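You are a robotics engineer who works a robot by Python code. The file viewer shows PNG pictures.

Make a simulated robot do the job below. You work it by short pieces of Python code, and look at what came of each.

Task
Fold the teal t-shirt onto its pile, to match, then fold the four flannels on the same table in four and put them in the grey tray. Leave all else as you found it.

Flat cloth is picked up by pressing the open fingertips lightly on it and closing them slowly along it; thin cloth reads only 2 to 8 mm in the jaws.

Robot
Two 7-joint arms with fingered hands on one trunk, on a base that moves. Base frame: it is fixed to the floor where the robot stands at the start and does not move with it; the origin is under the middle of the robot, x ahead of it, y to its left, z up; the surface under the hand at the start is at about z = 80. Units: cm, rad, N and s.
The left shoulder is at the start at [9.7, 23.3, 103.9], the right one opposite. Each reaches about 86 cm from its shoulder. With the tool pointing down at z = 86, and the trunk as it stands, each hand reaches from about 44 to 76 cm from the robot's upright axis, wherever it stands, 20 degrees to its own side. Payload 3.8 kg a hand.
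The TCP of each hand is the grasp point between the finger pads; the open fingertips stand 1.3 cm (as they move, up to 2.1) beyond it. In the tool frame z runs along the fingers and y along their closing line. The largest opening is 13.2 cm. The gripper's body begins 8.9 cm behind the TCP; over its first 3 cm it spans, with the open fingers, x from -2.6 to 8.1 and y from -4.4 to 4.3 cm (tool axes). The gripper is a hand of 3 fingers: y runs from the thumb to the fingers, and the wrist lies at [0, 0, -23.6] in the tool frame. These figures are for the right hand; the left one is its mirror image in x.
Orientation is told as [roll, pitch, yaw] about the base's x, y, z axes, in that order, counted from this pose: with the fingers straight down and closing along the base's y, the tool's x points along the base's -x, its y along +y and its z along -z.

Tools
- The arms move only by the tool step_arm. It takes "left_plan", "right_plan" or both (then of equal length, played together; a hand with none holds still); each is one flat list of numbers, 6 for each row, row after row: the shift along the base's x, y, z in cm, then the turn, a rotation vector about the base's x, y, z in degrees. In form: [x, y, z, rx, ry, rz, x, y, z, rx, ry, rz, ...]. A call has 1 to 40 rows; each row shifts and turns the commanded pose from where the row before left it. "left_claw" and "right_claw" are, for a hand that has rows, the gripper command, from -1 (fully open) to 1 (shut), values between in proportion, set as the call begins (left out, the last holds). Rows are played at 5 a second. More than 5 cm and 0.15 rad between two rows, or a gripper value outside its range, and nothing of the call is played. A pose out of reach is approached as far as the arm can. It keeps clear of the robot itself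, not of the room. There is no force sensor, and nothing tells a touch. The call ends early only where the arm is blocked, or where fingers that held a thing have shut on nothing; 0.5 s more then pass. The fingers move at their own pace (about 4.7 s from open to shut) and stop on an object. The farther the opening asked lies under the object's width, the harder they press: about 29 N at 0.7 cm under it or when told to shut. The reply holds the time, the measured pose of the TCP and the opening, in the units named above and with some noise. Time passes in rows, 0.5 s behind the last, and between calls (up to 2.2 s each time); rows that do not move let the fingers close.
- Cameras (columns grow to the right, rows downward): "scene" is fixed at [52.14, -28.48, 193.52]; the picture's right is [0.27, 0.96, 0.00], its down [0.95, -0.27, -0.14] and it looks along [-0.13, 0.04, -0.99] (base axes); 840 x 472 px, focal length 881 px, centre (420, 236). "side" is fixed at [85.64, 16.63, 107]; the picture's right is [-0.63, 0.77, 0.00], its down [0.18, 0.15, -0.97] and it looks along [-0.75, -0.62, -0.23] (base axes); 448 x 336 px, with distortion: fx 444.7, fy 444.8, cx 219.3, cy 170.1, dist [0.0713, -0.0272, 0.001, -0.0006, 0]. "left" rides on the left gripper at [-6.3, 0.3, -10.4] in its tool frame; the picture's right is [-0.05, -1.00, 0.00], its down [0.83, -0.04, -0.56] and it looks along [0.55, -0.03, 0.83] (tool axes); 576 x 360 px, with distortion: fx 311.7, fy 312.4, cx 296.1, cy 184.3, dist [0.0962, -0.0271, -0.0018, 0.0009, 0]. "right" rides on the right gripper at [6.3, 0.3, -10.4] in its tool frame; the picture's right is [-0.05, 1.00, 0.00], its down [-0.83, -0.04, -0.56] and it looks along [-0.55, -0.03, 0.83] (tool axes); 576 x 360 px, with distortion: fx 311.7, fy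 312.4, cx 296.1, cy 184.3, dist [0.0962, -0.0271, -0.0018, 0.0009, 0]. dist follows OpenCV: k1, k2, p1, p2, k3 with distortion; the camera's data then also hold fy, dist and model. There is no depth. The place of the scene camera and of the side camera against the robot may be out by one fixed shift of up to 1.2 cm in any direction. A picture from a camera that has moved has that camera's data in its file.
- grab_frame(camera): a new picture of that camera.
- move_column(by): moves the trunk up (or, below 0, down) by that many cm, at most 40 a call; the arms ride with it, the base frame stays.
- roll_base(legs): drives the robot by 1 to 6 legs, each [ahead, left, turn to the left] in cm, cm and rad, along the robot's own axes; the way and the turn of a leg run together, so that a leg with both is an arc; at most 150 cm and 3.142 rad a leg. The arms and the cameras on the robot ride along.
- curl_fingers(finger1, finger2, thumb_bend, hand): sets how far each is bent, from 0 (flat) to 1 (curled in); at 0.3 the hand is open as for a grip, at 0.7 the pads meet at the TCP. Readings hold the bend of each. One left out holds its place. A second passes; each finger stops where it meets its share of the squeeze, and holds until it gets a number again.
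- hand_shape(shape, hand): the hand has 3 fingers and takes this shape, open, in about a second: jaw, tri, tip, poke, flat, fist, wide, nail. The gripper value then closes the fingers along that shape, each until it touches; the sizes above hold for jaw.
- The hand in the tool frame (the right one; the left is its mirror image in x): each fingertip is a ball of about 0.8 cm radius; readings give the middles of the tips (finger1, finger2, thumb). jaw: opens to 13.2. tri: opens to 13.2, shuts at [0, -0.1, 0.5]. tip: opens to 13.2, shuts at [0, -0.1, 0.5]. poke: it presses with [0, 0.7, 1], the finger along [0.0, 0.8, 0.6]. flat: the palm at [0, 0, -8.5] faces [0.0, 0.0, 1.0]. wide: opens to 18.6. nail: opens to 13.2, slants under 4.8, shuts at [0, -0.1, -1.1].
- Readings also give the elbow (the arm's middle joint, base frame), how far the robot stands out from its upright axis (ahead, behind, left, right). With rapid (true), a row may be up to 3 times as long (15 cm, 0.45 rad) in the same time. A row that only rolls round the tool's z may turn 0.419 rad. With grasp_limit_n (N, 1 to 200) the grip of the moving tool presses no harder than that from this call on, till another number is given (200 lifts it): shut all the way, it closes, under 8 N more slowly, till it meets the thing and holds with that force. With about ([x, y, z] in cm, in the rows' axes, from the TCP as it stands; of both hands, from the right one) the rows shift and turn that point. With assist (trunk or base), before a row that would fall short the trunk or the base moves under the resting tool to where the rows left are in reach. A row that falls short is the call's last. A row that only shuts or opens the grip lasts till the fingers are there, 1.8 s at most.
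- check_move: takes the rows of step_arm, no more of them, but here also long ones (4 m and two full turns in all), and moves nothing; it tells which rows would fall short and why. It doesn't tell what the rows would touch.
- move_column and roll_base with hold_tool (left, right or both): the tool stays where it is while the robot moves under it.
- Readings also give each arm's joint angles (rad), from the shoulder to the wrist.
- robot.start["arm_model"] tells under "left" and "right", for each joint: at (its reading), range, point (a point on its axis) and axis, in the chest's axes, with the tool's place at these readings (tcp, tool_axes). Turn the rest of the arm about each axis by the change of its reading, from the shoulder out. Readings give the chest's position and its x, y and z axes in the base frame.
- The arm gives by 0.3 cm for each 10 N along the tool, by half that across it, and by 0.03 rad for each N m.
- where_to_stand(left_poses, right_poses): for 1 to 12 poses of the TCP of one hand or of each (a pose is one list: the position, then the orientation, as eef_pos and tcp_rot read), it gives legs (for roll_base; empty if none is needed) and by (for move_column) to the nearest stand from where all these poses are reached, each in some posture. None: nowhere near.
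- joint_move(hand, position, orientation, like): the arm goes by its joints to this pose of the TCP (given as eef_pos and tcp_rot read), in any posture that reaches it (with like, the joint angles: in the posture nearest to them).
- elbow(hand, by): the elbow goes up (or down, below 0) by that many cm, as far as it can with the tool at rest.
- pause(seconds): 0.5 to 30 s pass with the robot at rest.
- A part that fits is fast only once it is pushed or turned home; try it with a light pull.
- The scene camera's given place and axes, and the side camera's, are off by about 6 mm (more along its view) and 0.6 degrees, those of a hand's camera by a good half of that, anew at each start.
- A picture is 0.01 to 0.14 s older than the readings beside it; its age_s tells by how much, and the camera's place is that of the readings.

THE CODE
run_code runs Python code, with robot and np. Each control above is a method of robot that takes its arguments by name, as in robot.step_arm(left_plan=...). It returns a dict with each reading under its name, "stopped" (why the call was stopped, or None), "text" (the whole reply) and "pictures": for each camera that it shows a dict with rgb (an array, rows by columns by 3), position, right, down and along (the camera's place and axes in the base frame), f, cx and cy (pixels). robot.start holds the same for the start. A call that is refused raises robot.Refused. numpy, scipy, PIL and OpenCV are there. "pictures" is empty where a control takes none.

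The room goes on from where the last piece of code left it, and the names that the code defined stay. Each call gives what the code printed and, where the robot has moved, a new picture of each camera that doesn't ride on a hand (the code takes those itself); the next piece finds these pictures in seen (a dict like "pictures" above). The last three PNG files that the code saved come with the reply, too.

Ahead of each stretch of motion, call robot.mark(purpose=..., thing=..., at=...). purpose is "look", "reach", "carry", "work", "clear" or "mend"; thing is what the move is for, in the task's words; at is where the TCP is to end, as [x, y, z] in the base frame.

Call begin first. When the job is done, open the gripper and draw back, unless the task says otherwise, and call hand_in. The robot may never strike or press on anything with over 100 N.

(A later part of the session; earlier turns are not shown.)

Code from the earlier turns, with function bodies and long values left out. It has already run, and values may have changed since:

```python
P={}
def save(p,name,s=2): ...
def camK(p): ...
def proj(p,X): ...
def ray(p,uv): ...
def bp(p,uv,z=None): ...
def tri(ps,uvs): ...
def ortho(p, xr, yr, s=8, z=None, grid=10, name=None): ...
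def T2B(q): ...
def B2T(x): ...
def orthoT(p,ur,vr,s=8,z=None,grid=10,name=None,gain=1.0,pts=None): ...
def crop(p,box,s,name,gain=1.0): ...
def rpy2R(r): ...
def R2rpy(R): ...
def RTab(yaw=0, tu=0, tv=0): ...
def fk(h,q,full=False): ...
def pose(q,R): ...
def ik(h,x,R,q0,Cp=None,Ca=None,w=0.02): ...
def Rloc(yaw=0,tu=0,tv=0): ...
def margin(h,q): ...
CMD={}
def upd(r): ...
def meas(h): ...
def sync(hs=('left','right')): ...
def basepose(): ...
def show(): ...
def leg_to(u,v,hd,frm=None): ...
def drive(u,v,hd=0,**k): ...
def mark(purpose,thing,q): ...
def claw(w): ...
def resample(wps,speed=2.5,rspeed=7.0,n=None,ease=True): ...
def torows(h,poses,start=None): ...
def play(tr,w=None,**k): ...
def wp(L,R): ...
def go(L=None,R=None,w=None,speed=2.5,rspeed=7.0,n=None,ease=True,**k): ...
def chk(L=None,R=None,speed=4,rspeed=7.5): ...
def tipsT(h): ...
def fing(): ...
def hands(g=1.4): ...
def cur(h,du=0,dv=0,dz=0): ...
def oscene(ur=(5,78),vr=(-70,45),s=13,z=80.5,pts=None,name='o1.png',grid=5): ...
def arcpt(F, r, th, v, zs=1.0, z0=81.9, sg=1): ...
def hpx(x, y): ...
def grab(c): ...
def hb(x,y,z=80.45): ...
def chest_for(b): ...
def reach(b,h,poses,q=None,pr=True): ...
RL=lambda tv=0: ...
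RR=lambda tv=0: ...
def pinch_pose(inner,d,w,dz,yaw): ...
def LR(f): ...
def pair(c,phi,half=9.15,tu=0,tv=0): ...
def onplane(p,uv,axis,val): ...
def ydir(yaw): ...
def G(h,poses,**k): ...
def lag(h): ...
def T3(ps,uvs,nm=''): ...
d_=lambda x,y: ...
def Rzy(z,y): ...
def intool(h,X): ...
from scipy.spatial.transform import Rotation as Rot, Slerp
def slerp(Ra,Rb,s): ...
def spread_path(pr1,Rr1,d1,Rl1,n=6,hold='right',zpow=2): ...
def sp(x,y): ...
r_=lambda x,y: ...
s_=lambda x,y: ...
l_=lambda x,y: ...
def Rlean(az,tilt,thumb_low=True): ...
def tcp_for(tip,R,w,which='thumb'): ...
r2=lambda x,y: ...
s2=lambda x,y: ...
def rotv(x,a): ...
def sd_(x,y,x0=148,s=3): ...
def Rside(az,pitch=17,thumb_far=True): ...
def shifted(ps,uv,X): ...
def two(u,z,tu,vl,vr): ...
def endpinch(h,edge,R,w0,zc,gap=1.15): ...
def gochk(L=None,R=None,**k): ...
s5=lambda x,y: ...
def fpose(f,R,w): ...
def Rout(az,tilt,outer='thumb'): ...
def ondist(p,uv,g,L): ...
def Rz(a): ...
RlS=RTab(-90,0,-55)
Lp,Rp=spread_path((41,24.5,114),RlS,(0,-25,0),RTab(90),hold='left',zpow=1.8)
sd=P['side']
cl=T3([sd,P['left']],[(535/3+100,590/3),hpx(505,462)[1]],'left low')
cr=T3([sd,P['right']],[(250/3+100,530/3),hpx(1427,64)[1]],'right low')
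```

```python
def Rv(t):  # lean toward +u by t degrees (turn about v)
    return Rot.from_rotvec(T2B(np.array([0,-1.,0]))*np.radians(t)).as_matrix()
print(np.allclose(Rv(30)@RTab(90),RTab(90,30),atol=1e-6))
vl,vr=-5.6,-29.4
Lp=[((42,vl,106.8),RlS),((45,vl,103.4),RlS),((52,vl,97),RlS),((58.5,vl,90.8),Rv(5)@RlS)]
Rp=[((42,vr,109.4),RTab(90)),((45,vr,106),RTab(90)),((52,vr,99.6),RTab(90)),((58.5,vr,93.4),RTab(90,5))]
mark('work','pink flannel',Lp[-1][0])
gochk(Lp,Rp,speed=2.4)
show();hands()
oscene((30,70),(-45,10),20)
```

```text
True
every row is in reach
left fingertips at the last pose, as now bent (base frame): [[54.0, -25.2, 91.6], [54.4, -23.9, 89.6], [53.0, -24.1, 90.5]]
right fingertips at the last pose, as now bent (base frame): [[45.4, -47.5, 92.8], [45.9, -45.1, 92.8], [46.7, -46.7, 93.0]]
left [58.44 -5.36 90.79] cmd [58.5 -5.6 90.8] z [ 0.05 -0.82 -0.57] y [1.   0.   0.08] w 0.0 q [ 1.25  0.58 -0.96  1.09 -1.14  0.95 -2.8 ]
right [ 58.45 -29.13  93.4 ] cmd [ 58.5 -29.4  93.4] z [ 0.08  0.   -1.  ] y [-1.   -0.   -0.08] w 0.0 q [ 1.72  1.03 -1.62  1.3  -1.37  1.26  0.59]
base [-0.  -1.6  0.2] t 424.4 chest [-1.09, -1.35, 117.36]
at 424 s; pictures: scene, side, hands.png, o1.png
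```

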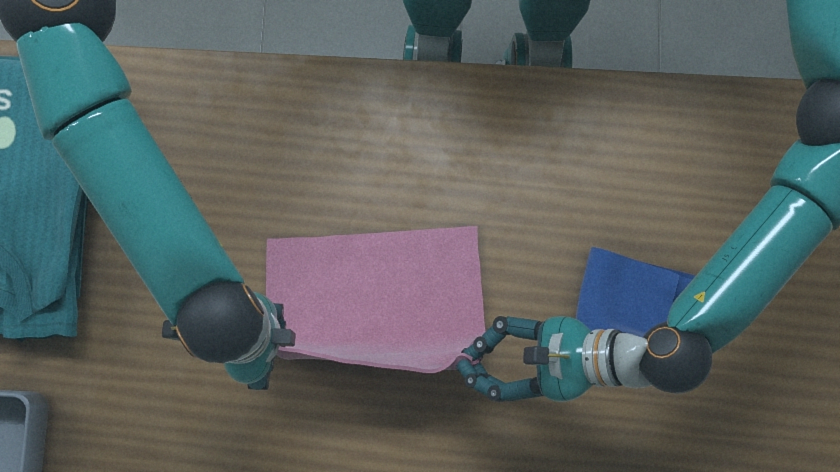

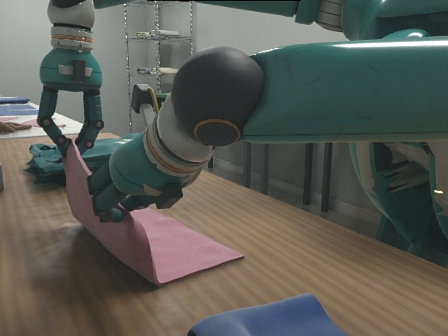

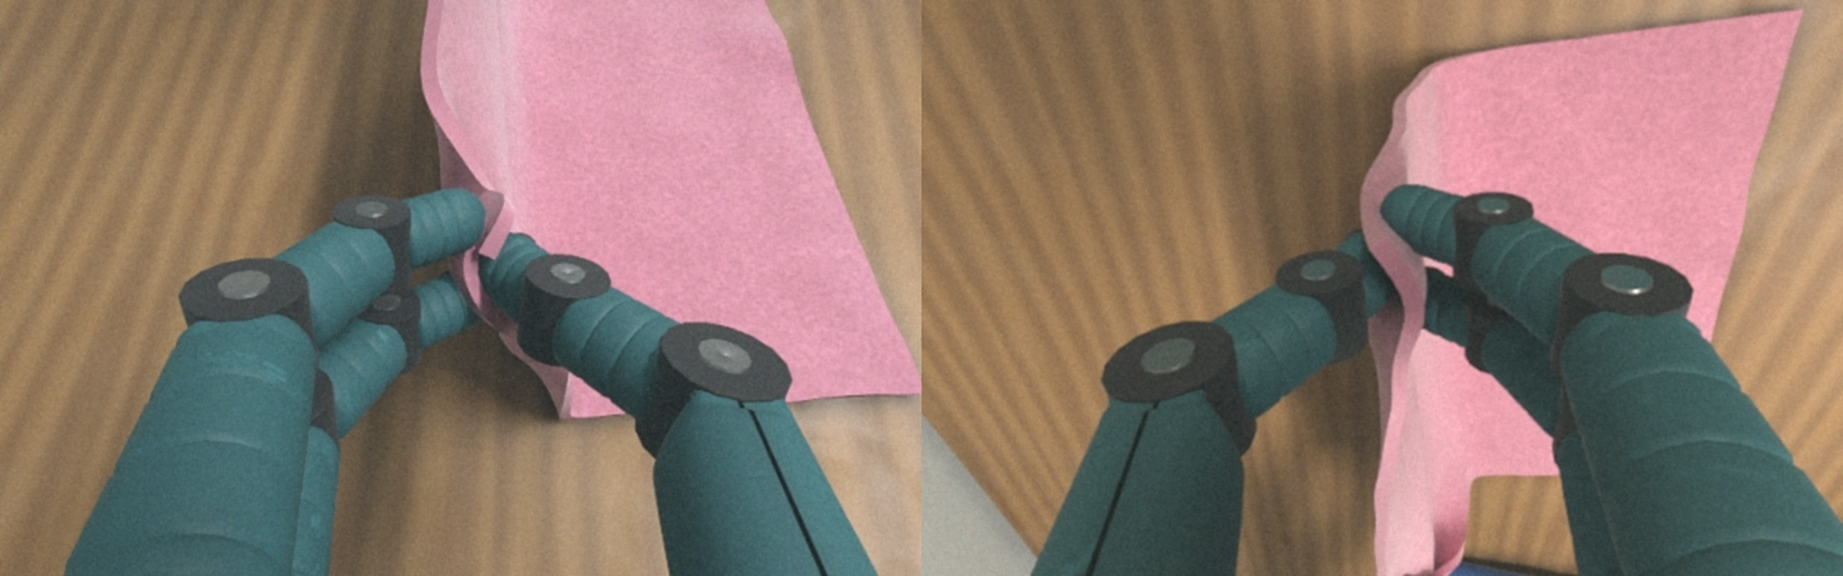

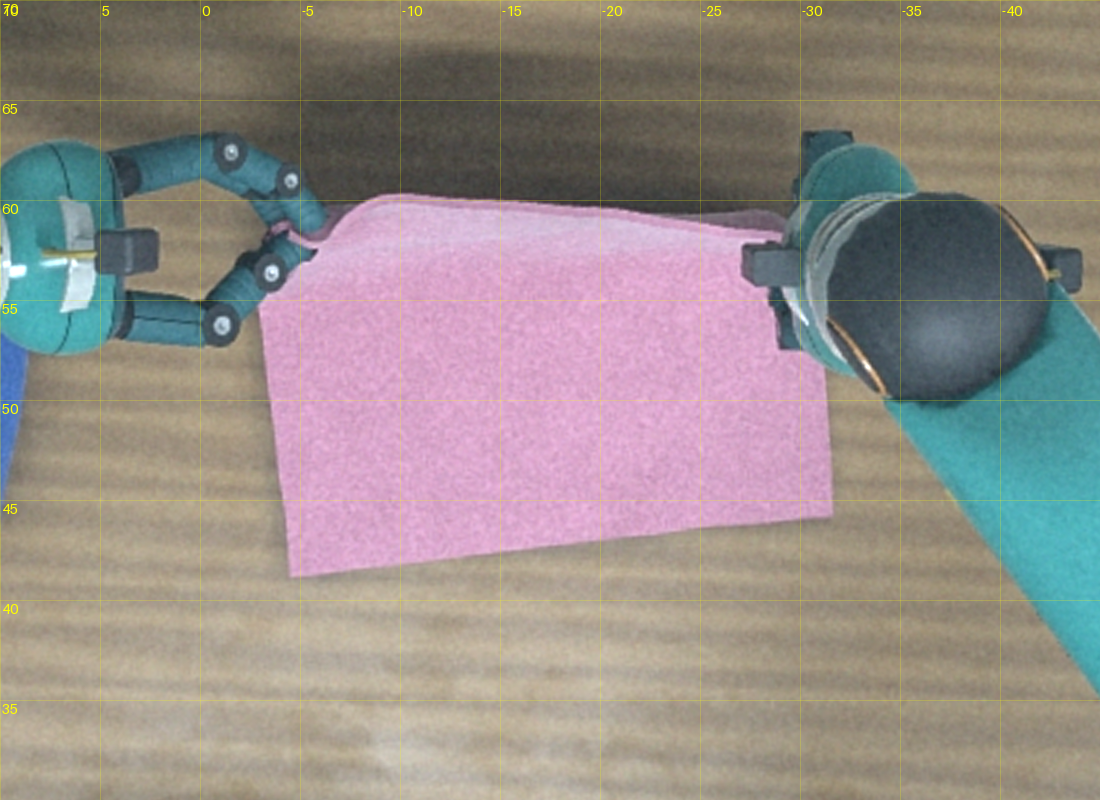

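```python
cr=hb(1802,11,80.4);print(cr)
def Rzz(a): return Rz(a)
Z=Rz(6.3)
fr=np.array([cr[0]+2.4,cr[1]+1.85,83.5]);fl=np.array([44.0,-5.9,83.5]);print(fr,np.linalg.norm(fr-fl))
Lp=[((53.3,-5.4,92.0),Rz(2)@Rv(12)@RlS),((47.8,-5.6,89.2),Rz(4.5)@Rv(22)@RlS),(fl,Z@Rv(30)@RlS)]
Rp=[((54.3,-29.3,92.8),Rz(2)@RTab(90,12)),((50,-29.4,89.4),Rz(4.5)@RTab(90,22)),(fr,Z@RTab(90,30))]
mark('work','pink flannel',fl)
gochk(Lp,Rp,speed=2.2)
show();hands()
oscene((30,70),(-45,10),20)
```

```text
[ 44.32 -32.46  80.4 ]
[ 46.72 -30.61  83.5 ] 24.859253810201142
every row is in reach
left fingertips at the last pose, as now bent (base frame): [[39.9, -20.7, 84.5], [41.0, -19.5, 82.7], [39.3, -19.8, 83.0]]
right fingertips at the last pose, as now bent (base frame): [[34.3, -45.0, 82.8], [34.5, -42.6, 82.7], [35.3, -44.0, 83.4]]
left [43.87 -5.84 83.64] cmd [44.  -5.9 83.5] z [ 0.38 -0.79 -0.49] y [0.86 0.1  0.5 ] w 0.0 q [ 0.82  0.77 -1.08  1.93 -2.43  0.47 -1.96]
right [ 46.57 -30.21  83.45] cmd [ 46.72 -30.61  83.5 ] z [ 0.5   0.06 -0.86] y [-0.86 -0.1  -0.5 ] w 0.0 q [ 1.42  1.4  -1.73  2.14 -2.44  0.81  1.39]
base [-0.  -1.6  0.2] t 427.2 chest [-1.12, -1.34, 117.38]
at 427 s; pictures: scene, side, hands.png, o1.png
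```

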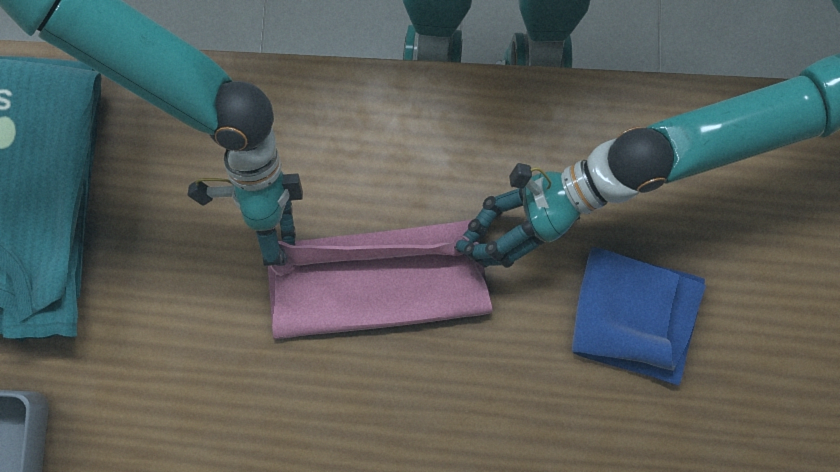

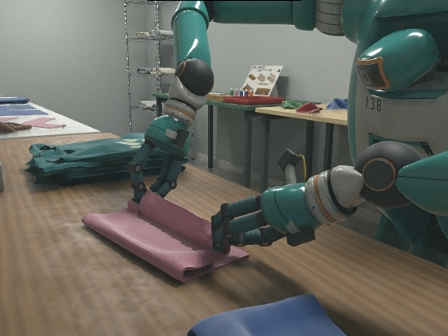

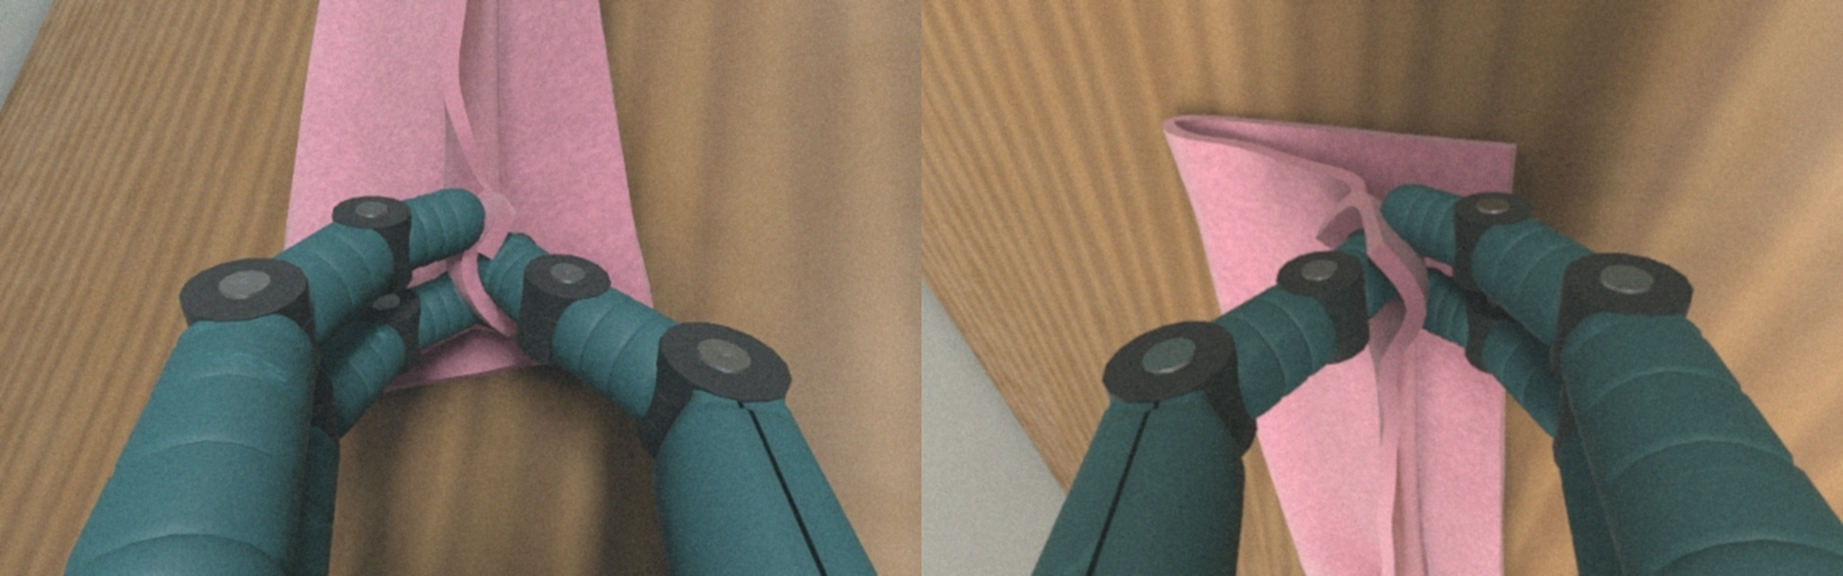

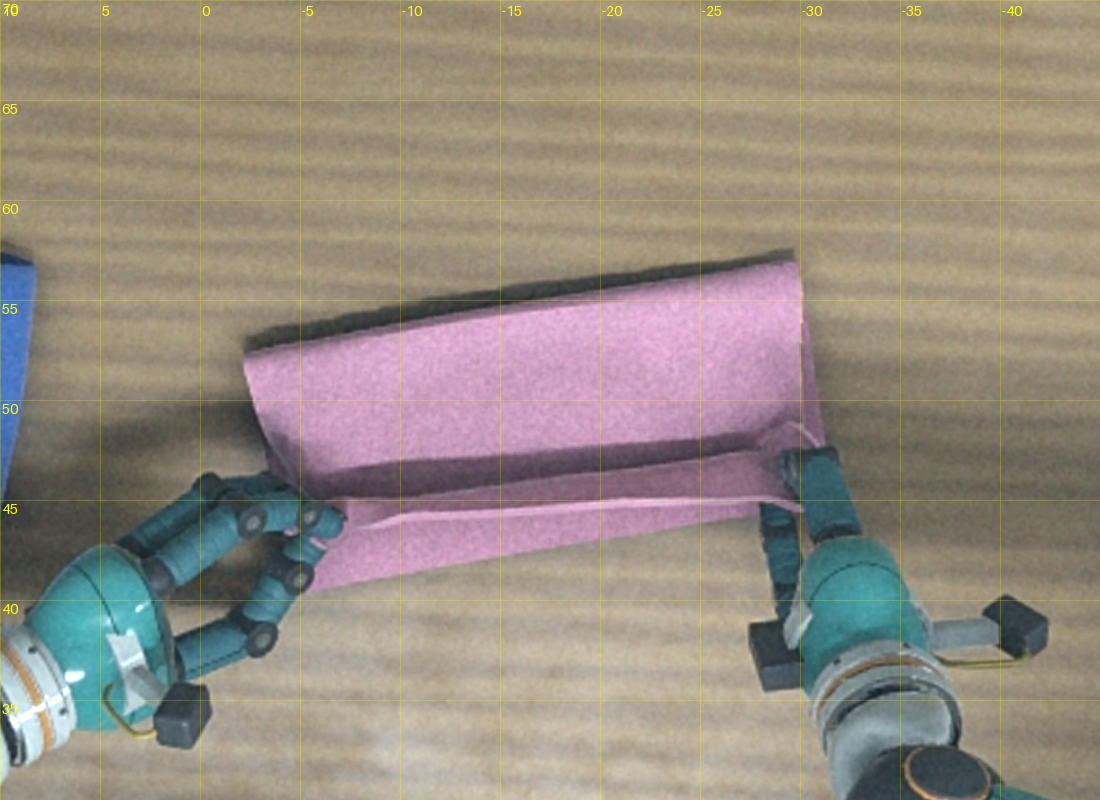

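```python
mark('clear','pink flannel',cur('right',-4,0,6))
Rl2=Z@Rv(44)@RlS;Rr2=Z@RTab(90,44)
gochk([(cur('left',-0.5,-0.3,0.1),Rl2)],[(cur('right',-0.3,0.5,0.1),Rr2)],n=3)
go([cur('left',-0.4,0.4,0.2)],[cur('right',-0.4,0,0.2)],w=3.2,n=4)
gochk([cur('left',-1.6,1.8,1.2),(cur('left',-2,5,7),Z@Rv(25)@RTab(-90,0,-40))],[cur('right',-2.5,-0.2,1.6),(cur('right',-3.5,1,7),Z@RTab(100,28))],speed=2.2)
show();hands()
oscene((30,70),(-45,10),20)
```

```text
every row is in reach
left fingertips at the last pose, as now bent (base frame): [[39.1, -20.7, 84.7], [40.6, -19.7, 83.1], [38.9, -19.9, 83.0]]
right fingertips at the last pose, as now bent (base frame): [[34.3, -44.5, 82.9], [34.5, -42.1, 82.8], [35.2, -43.4, 83.7]]
every row is in reach
left fingertips at the last pose, as now bent (base frame): [[40.5, -15.4, 92.2], [41.5, -13.8, 90.8], [36.5, -13.5, 89.4]]
right fingertips at the last pose, as now bent (base frame): [[29.0, -42.3, 89.3], [29.2, -39.9, 89.1], [33.5, -41.1, 91.6]]
left [41.02 -0.59 90.79] cmd [41.1 -0.8 90.8] z [ 0.39 -0.6  -0.7 ] y [0.9  0.1  0.42] w 3.36 q [ 0.74  0.74 -0.71  2.26 -2.35  1.19 -1.9 ]
right [ 42.47 -28.96  90.73] cmd [ 42.52 -29.11  90.8 ] z [ 0.46  0.05 -0.88] y [-0.85 -0.27 -0.46] w 3.39 q [ 1.06  1.5  -1.07  2.36 -2.18  1.13  1.  ]
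base [-0.  -1.6  0.2] t 432.5 chest [-1.08, -1.39, 117.32]
at 433 s; pictures: scene, side, hands.png, o1.png
```

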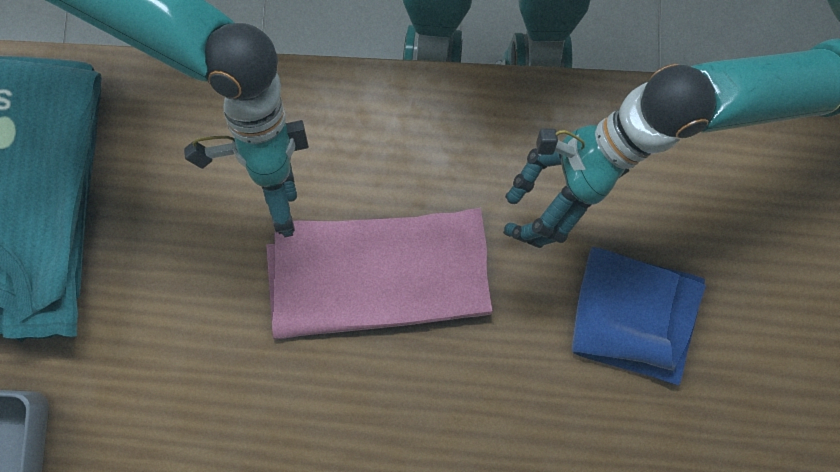

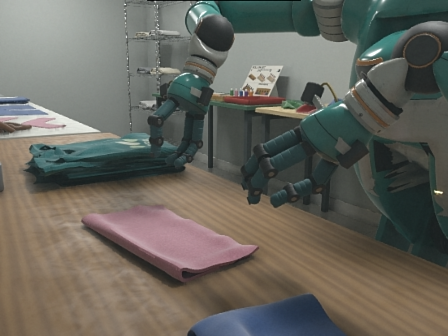

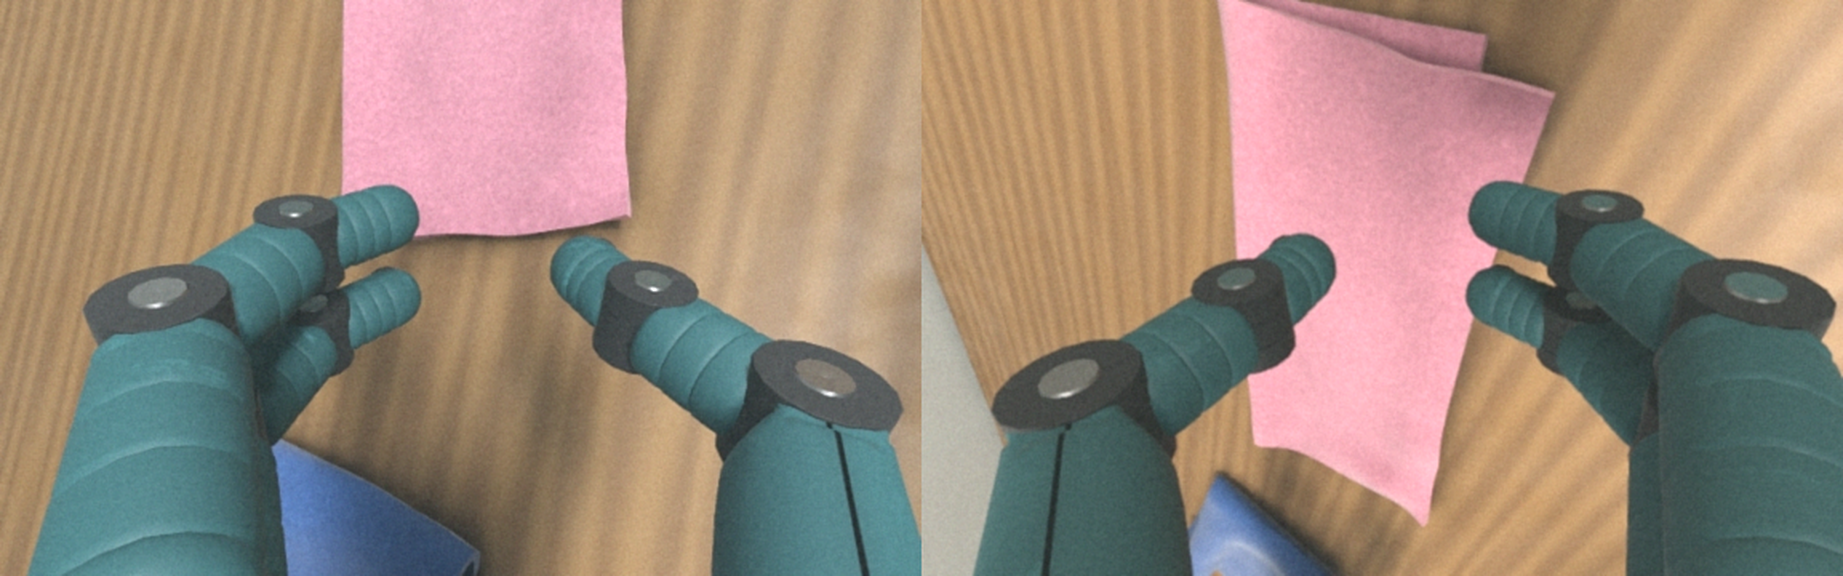

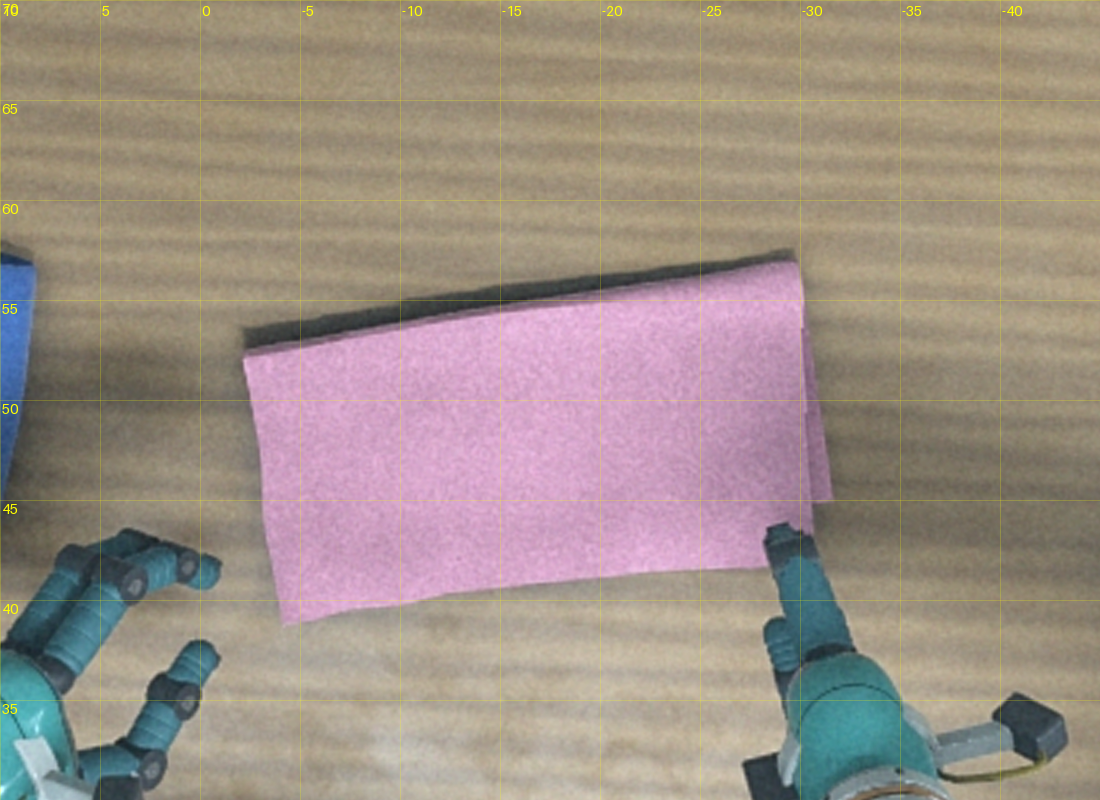

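```python
bc=hb(1485,35,80.3);tc=hb(1480,72,80.9);print(bc,tc)
Rpin=Rlean(97,22,True)
pin=np.array([bc[0]+0.75,bc[1]+0.25,80.85])
pR1=tcp_for(pin+[0,0,2.5],Rpin,3.39)
Rdr=RTab(-84,12,-33)
lowtip=B2T(Rdr@np.array([1.2,0,0.5]));print(lowtip)
tip0=np.array([53.6,-27.0,81.75]);pL1=tip0+[0,0,2.8]-lowtip
Lp=[((47,-12,90),slerp(CMD['left'][1],Rdr,.5)),(pL1,Rdr)]
Rp=[((44,-29.5,89),slerp(CMD['right'][1],Rpin,.5)),(pR1,Rpin)]
mark('mend','pink flannel',pR1)
gochk(Lp,Rp,w={'left':0},speed=2.6,rspeed=7.5)
show();hands();oscene((30,70),(-45,10),20)
orthoT(P['right'],(38,58),(-38,-20),45,80.4,name='r.png')
```

```text
[ 45.31 -32.84  80.3 ] [ 44.9  -31.78  80.9 ]
[-0.01873727  0.72031904 -1.08203022]
every row is in reach
left fingertips at the last pose, as now bent (base frame): [[44.1, -44.8, 86.2], [44.5, -42.9, 84.8], [39.4, -43.2, 85.0]]
right fingertips at the last pose, as now bent (base frame): [[33.0, -40.8, 85.1], [35.3, -41.3, 85.1], [33.2, -45.5, 83.4]]
left [ 53.54 -27.51  85.61] cmd [ 53.62 -27.72  85.63] z [ 0.21 -0.53 -0.82] y [0.97 0.2  0.12] w 0.0 q [ 1.38 -0.12 -0.8   0.76 -2.19  1.03 -2.03]
right [ 45.76 -30.34  84.59] cmd [ 45.8  -30.46  84.7 ] z [-0.05  0.37 -0.93] y [-0.11  0.92  0.37] w 3.39 q [ 1.    1.25 -0.96  1.62 -1.36  1.25  1.93]
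base [-0.  -1.6  0.2] t 436.7 chest [-1.09, -1.38, 117.33]
at 437 s; pictures: scene, side, hands.png, o1.png, r.png
```

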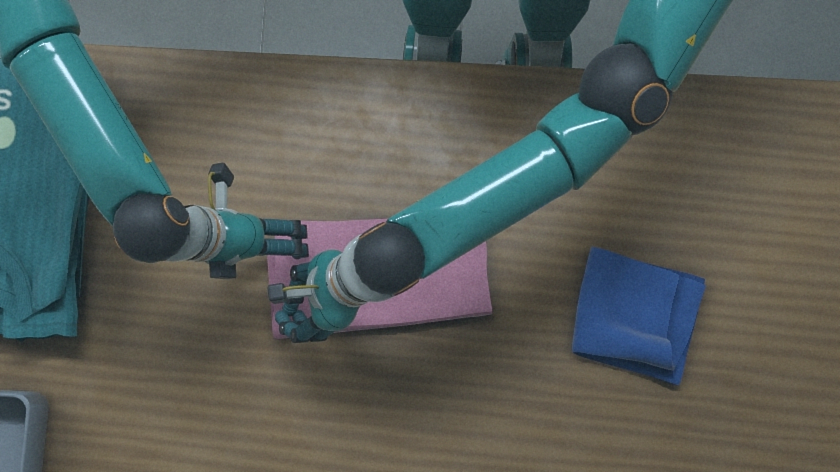

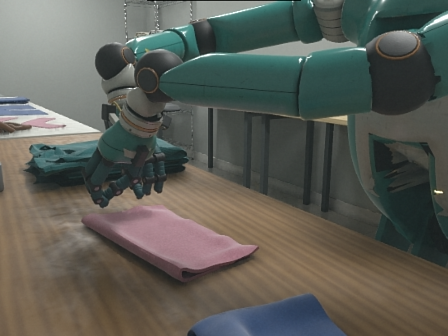

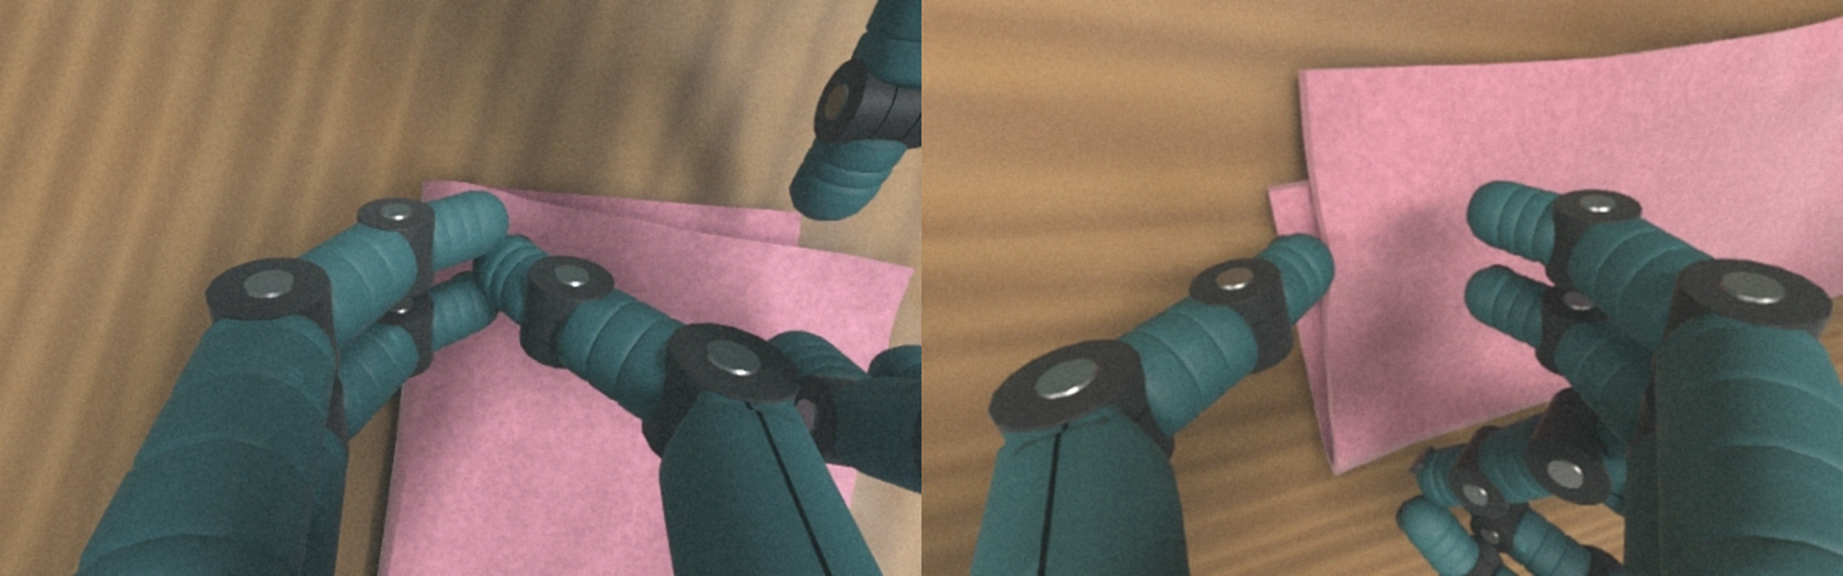

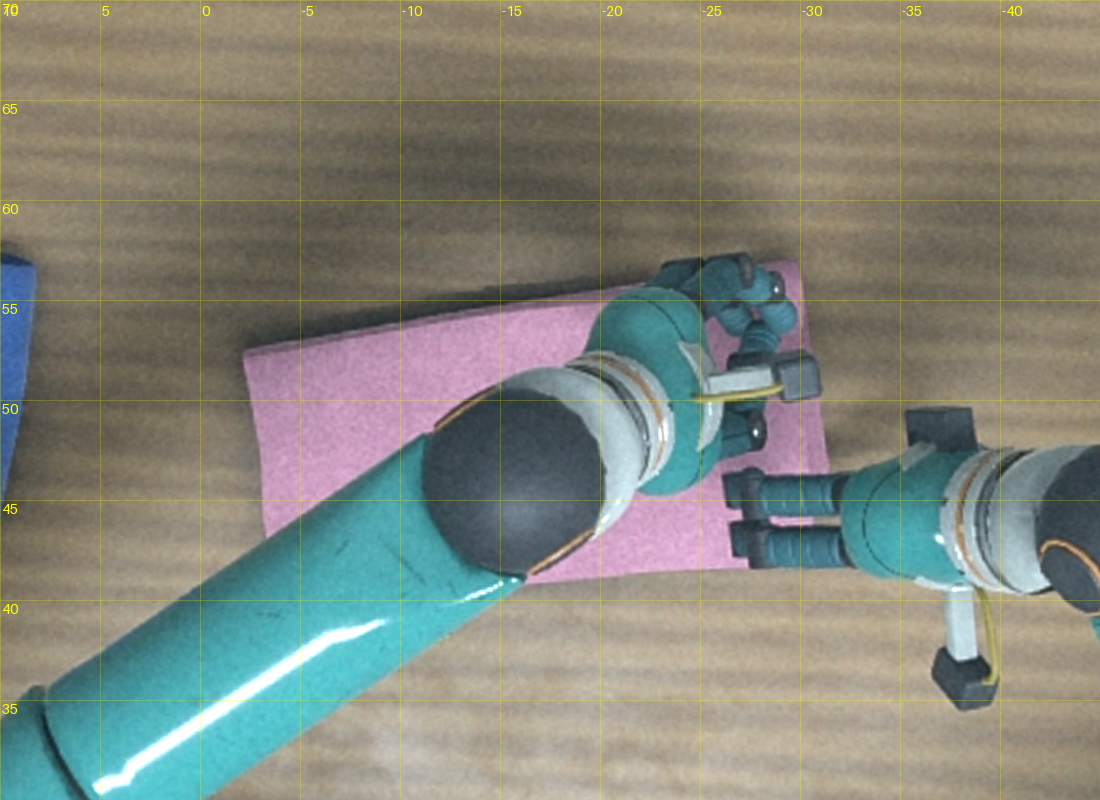

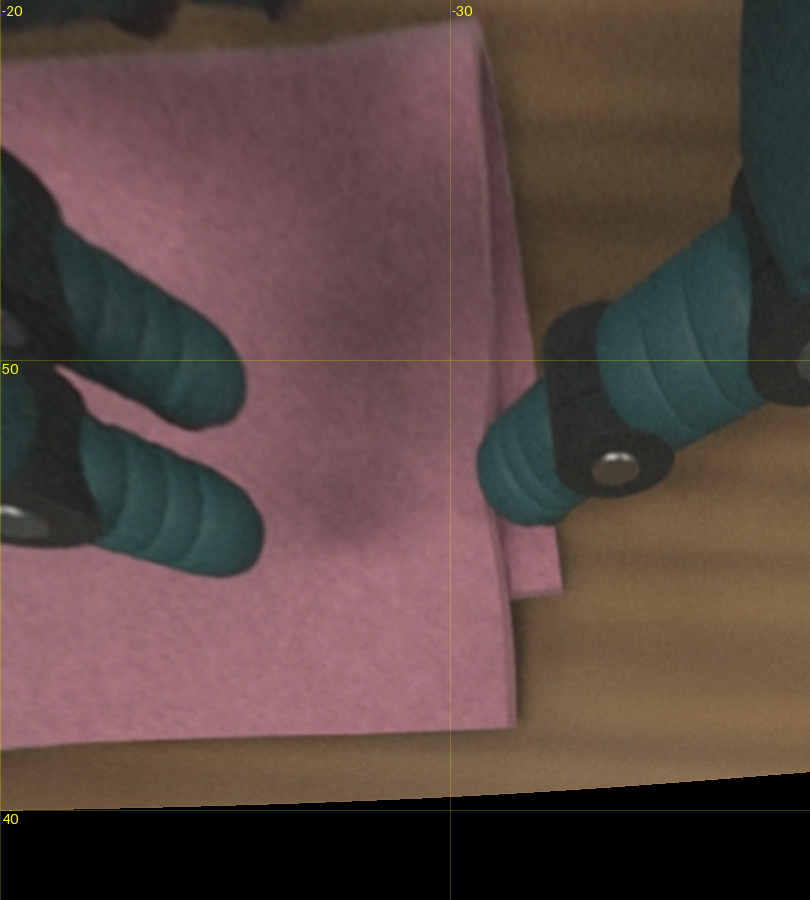

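```python
tR=tipsT('right')[2];tL=tipsT('left');print(tR.round(2),tL.round(2))
low=tL[np.argmin(tL[:,2])]
dR=np.array([45.5,-32.25,80.8])-tR;dL=np.array([53.8,-27.0,81.85])-low
go([cur('left',*(dL*[1,1,.6])),cur('left',*dL)],[cur('right',*(dR*[1,1,.6])),cur('right',*dR)],n=5)
print(lag('left'),lag('right'),tipsT('right')[2].round(2),tipsT('left').round(2))
go(L=[cur('left',3.0,0.3,0)],n=7)
hands();oscene((30,70),(-45,10),20)
orthoT(P['right'],(38,60),(-38,-20),45,80.4,name='r.png')
```

```text
[ 46.01 -32.49  83.34] [[ 54.04 -28.7   85.97]
 [ 53.81 -26.66  84.57]
 [ 53.12 -27.86  85.32]]
-0.05 -0.01 [ 45.54 -32.15  80.89] [[ 53.47 -29.1   83.3 ]
 [ 53.28 -27.08  81.96]
 [ 53.42 -27.95  82.72]]
at 442 s; pictures: scene, side, hands.png, o1.png, r.png
```

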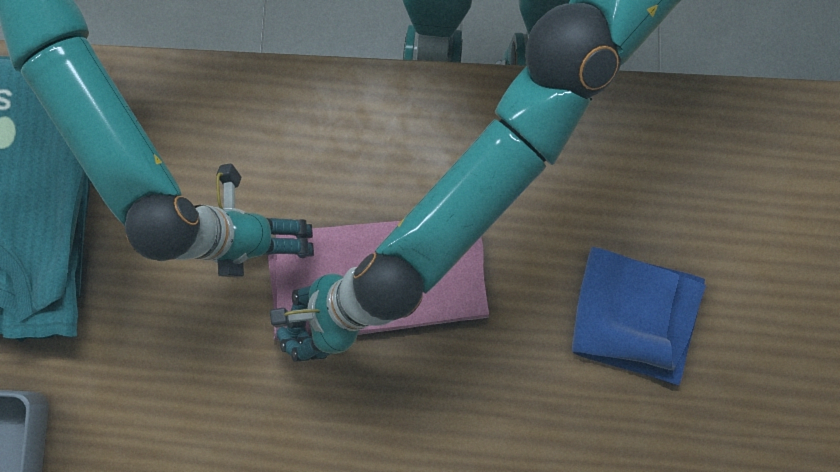

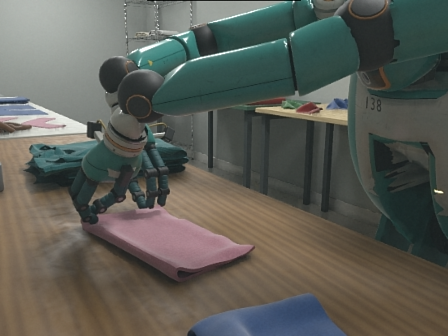

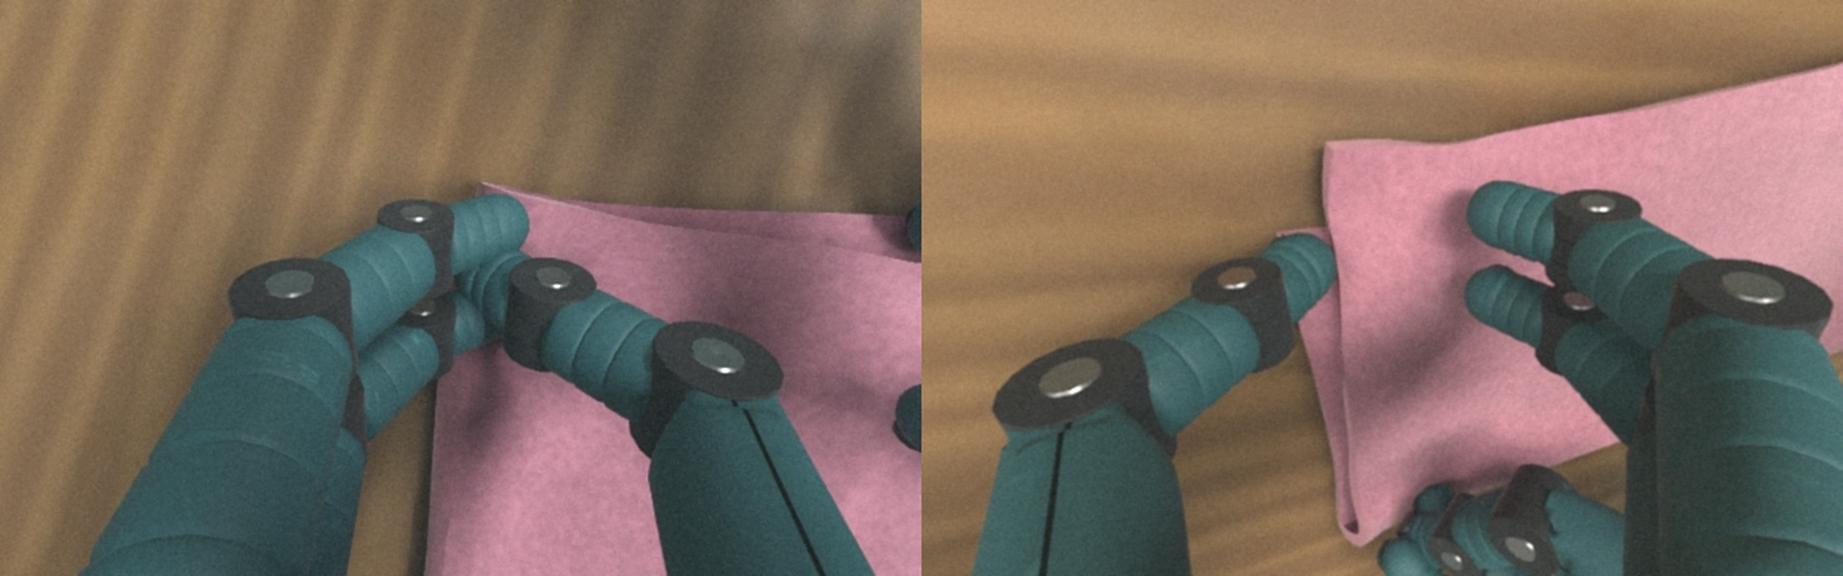

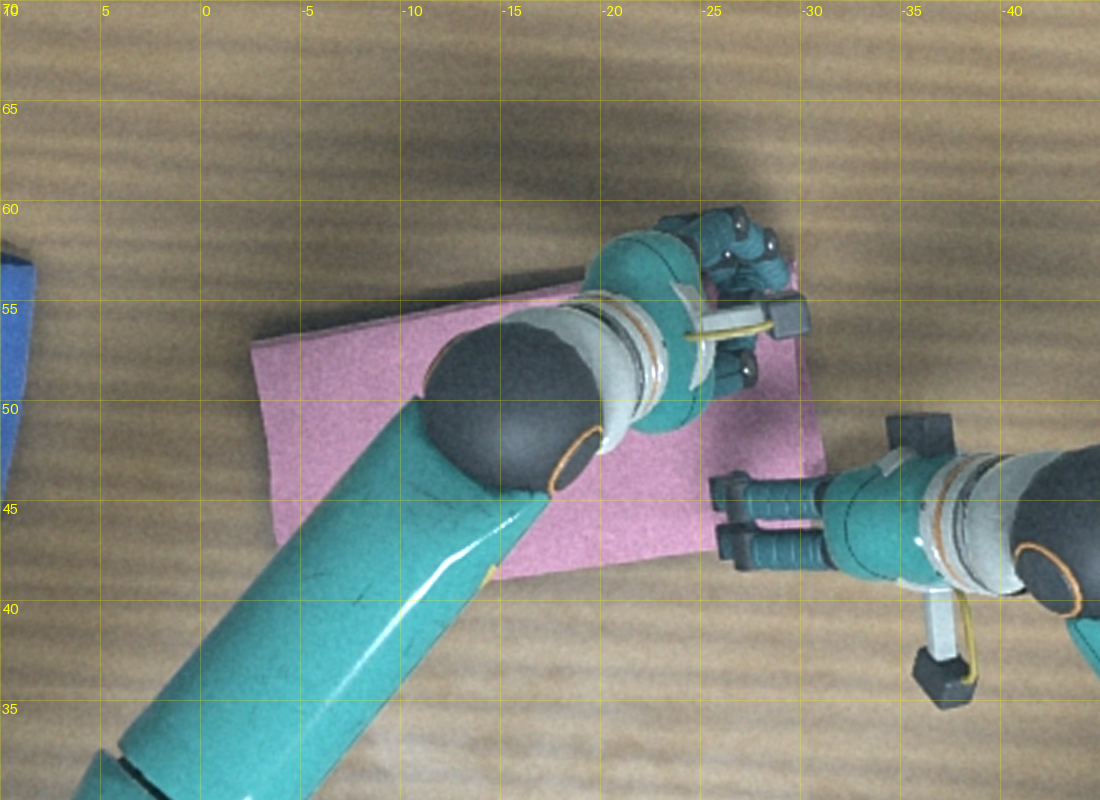

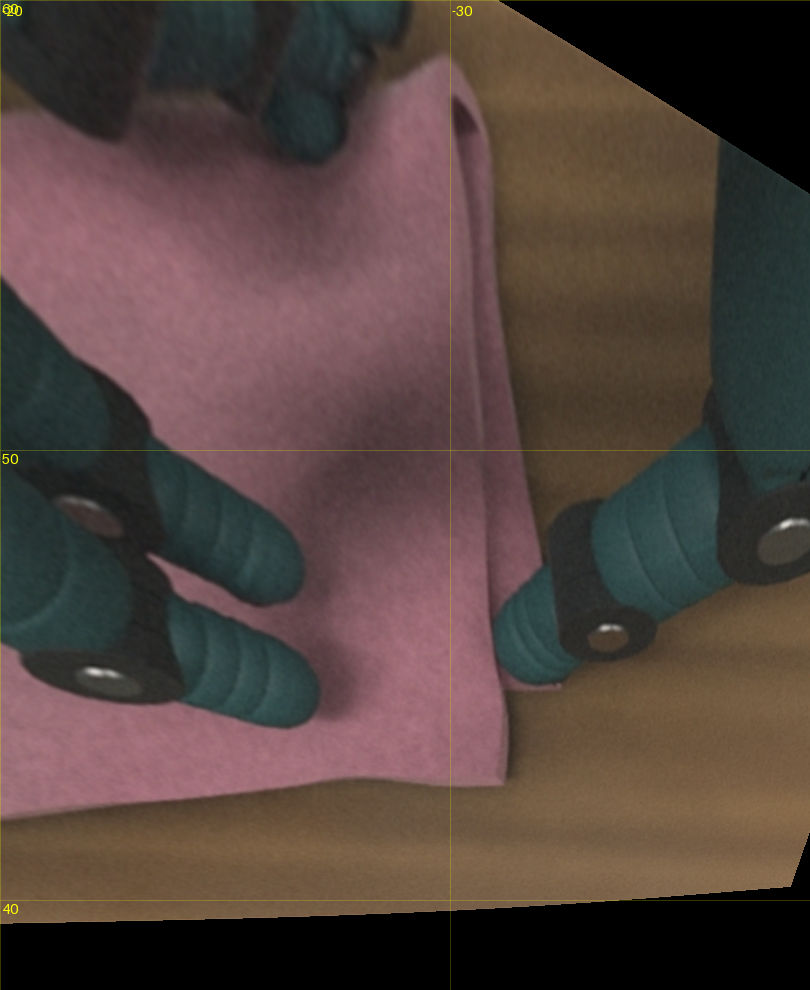

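```python
p=CMD['left'][0].copy()
go(L=[p+[-0.8,0,1.0],p+[-3.3,-0.3,0.9],p+[-4.0,-0.4,-0.5]],speed=1.4)
print(lag('left'),tipsT('left').round(2))
go(L=[cur('left',2.3,0.1,0)],n=6)
hands();oscene((30,70),(-45,10),20)
orthoT(P['right'],(38,60),(-38,-20),45,80.4,name='r.png')
```

```text
0.15 [[ 52.18 -29.03  82.95]
 [ 51.85 -27.17  81.62]
 [ 51.96 -28.    82.42]]
at 449 s; pictures: scene, side, hands.png, o1.png, r.png
```

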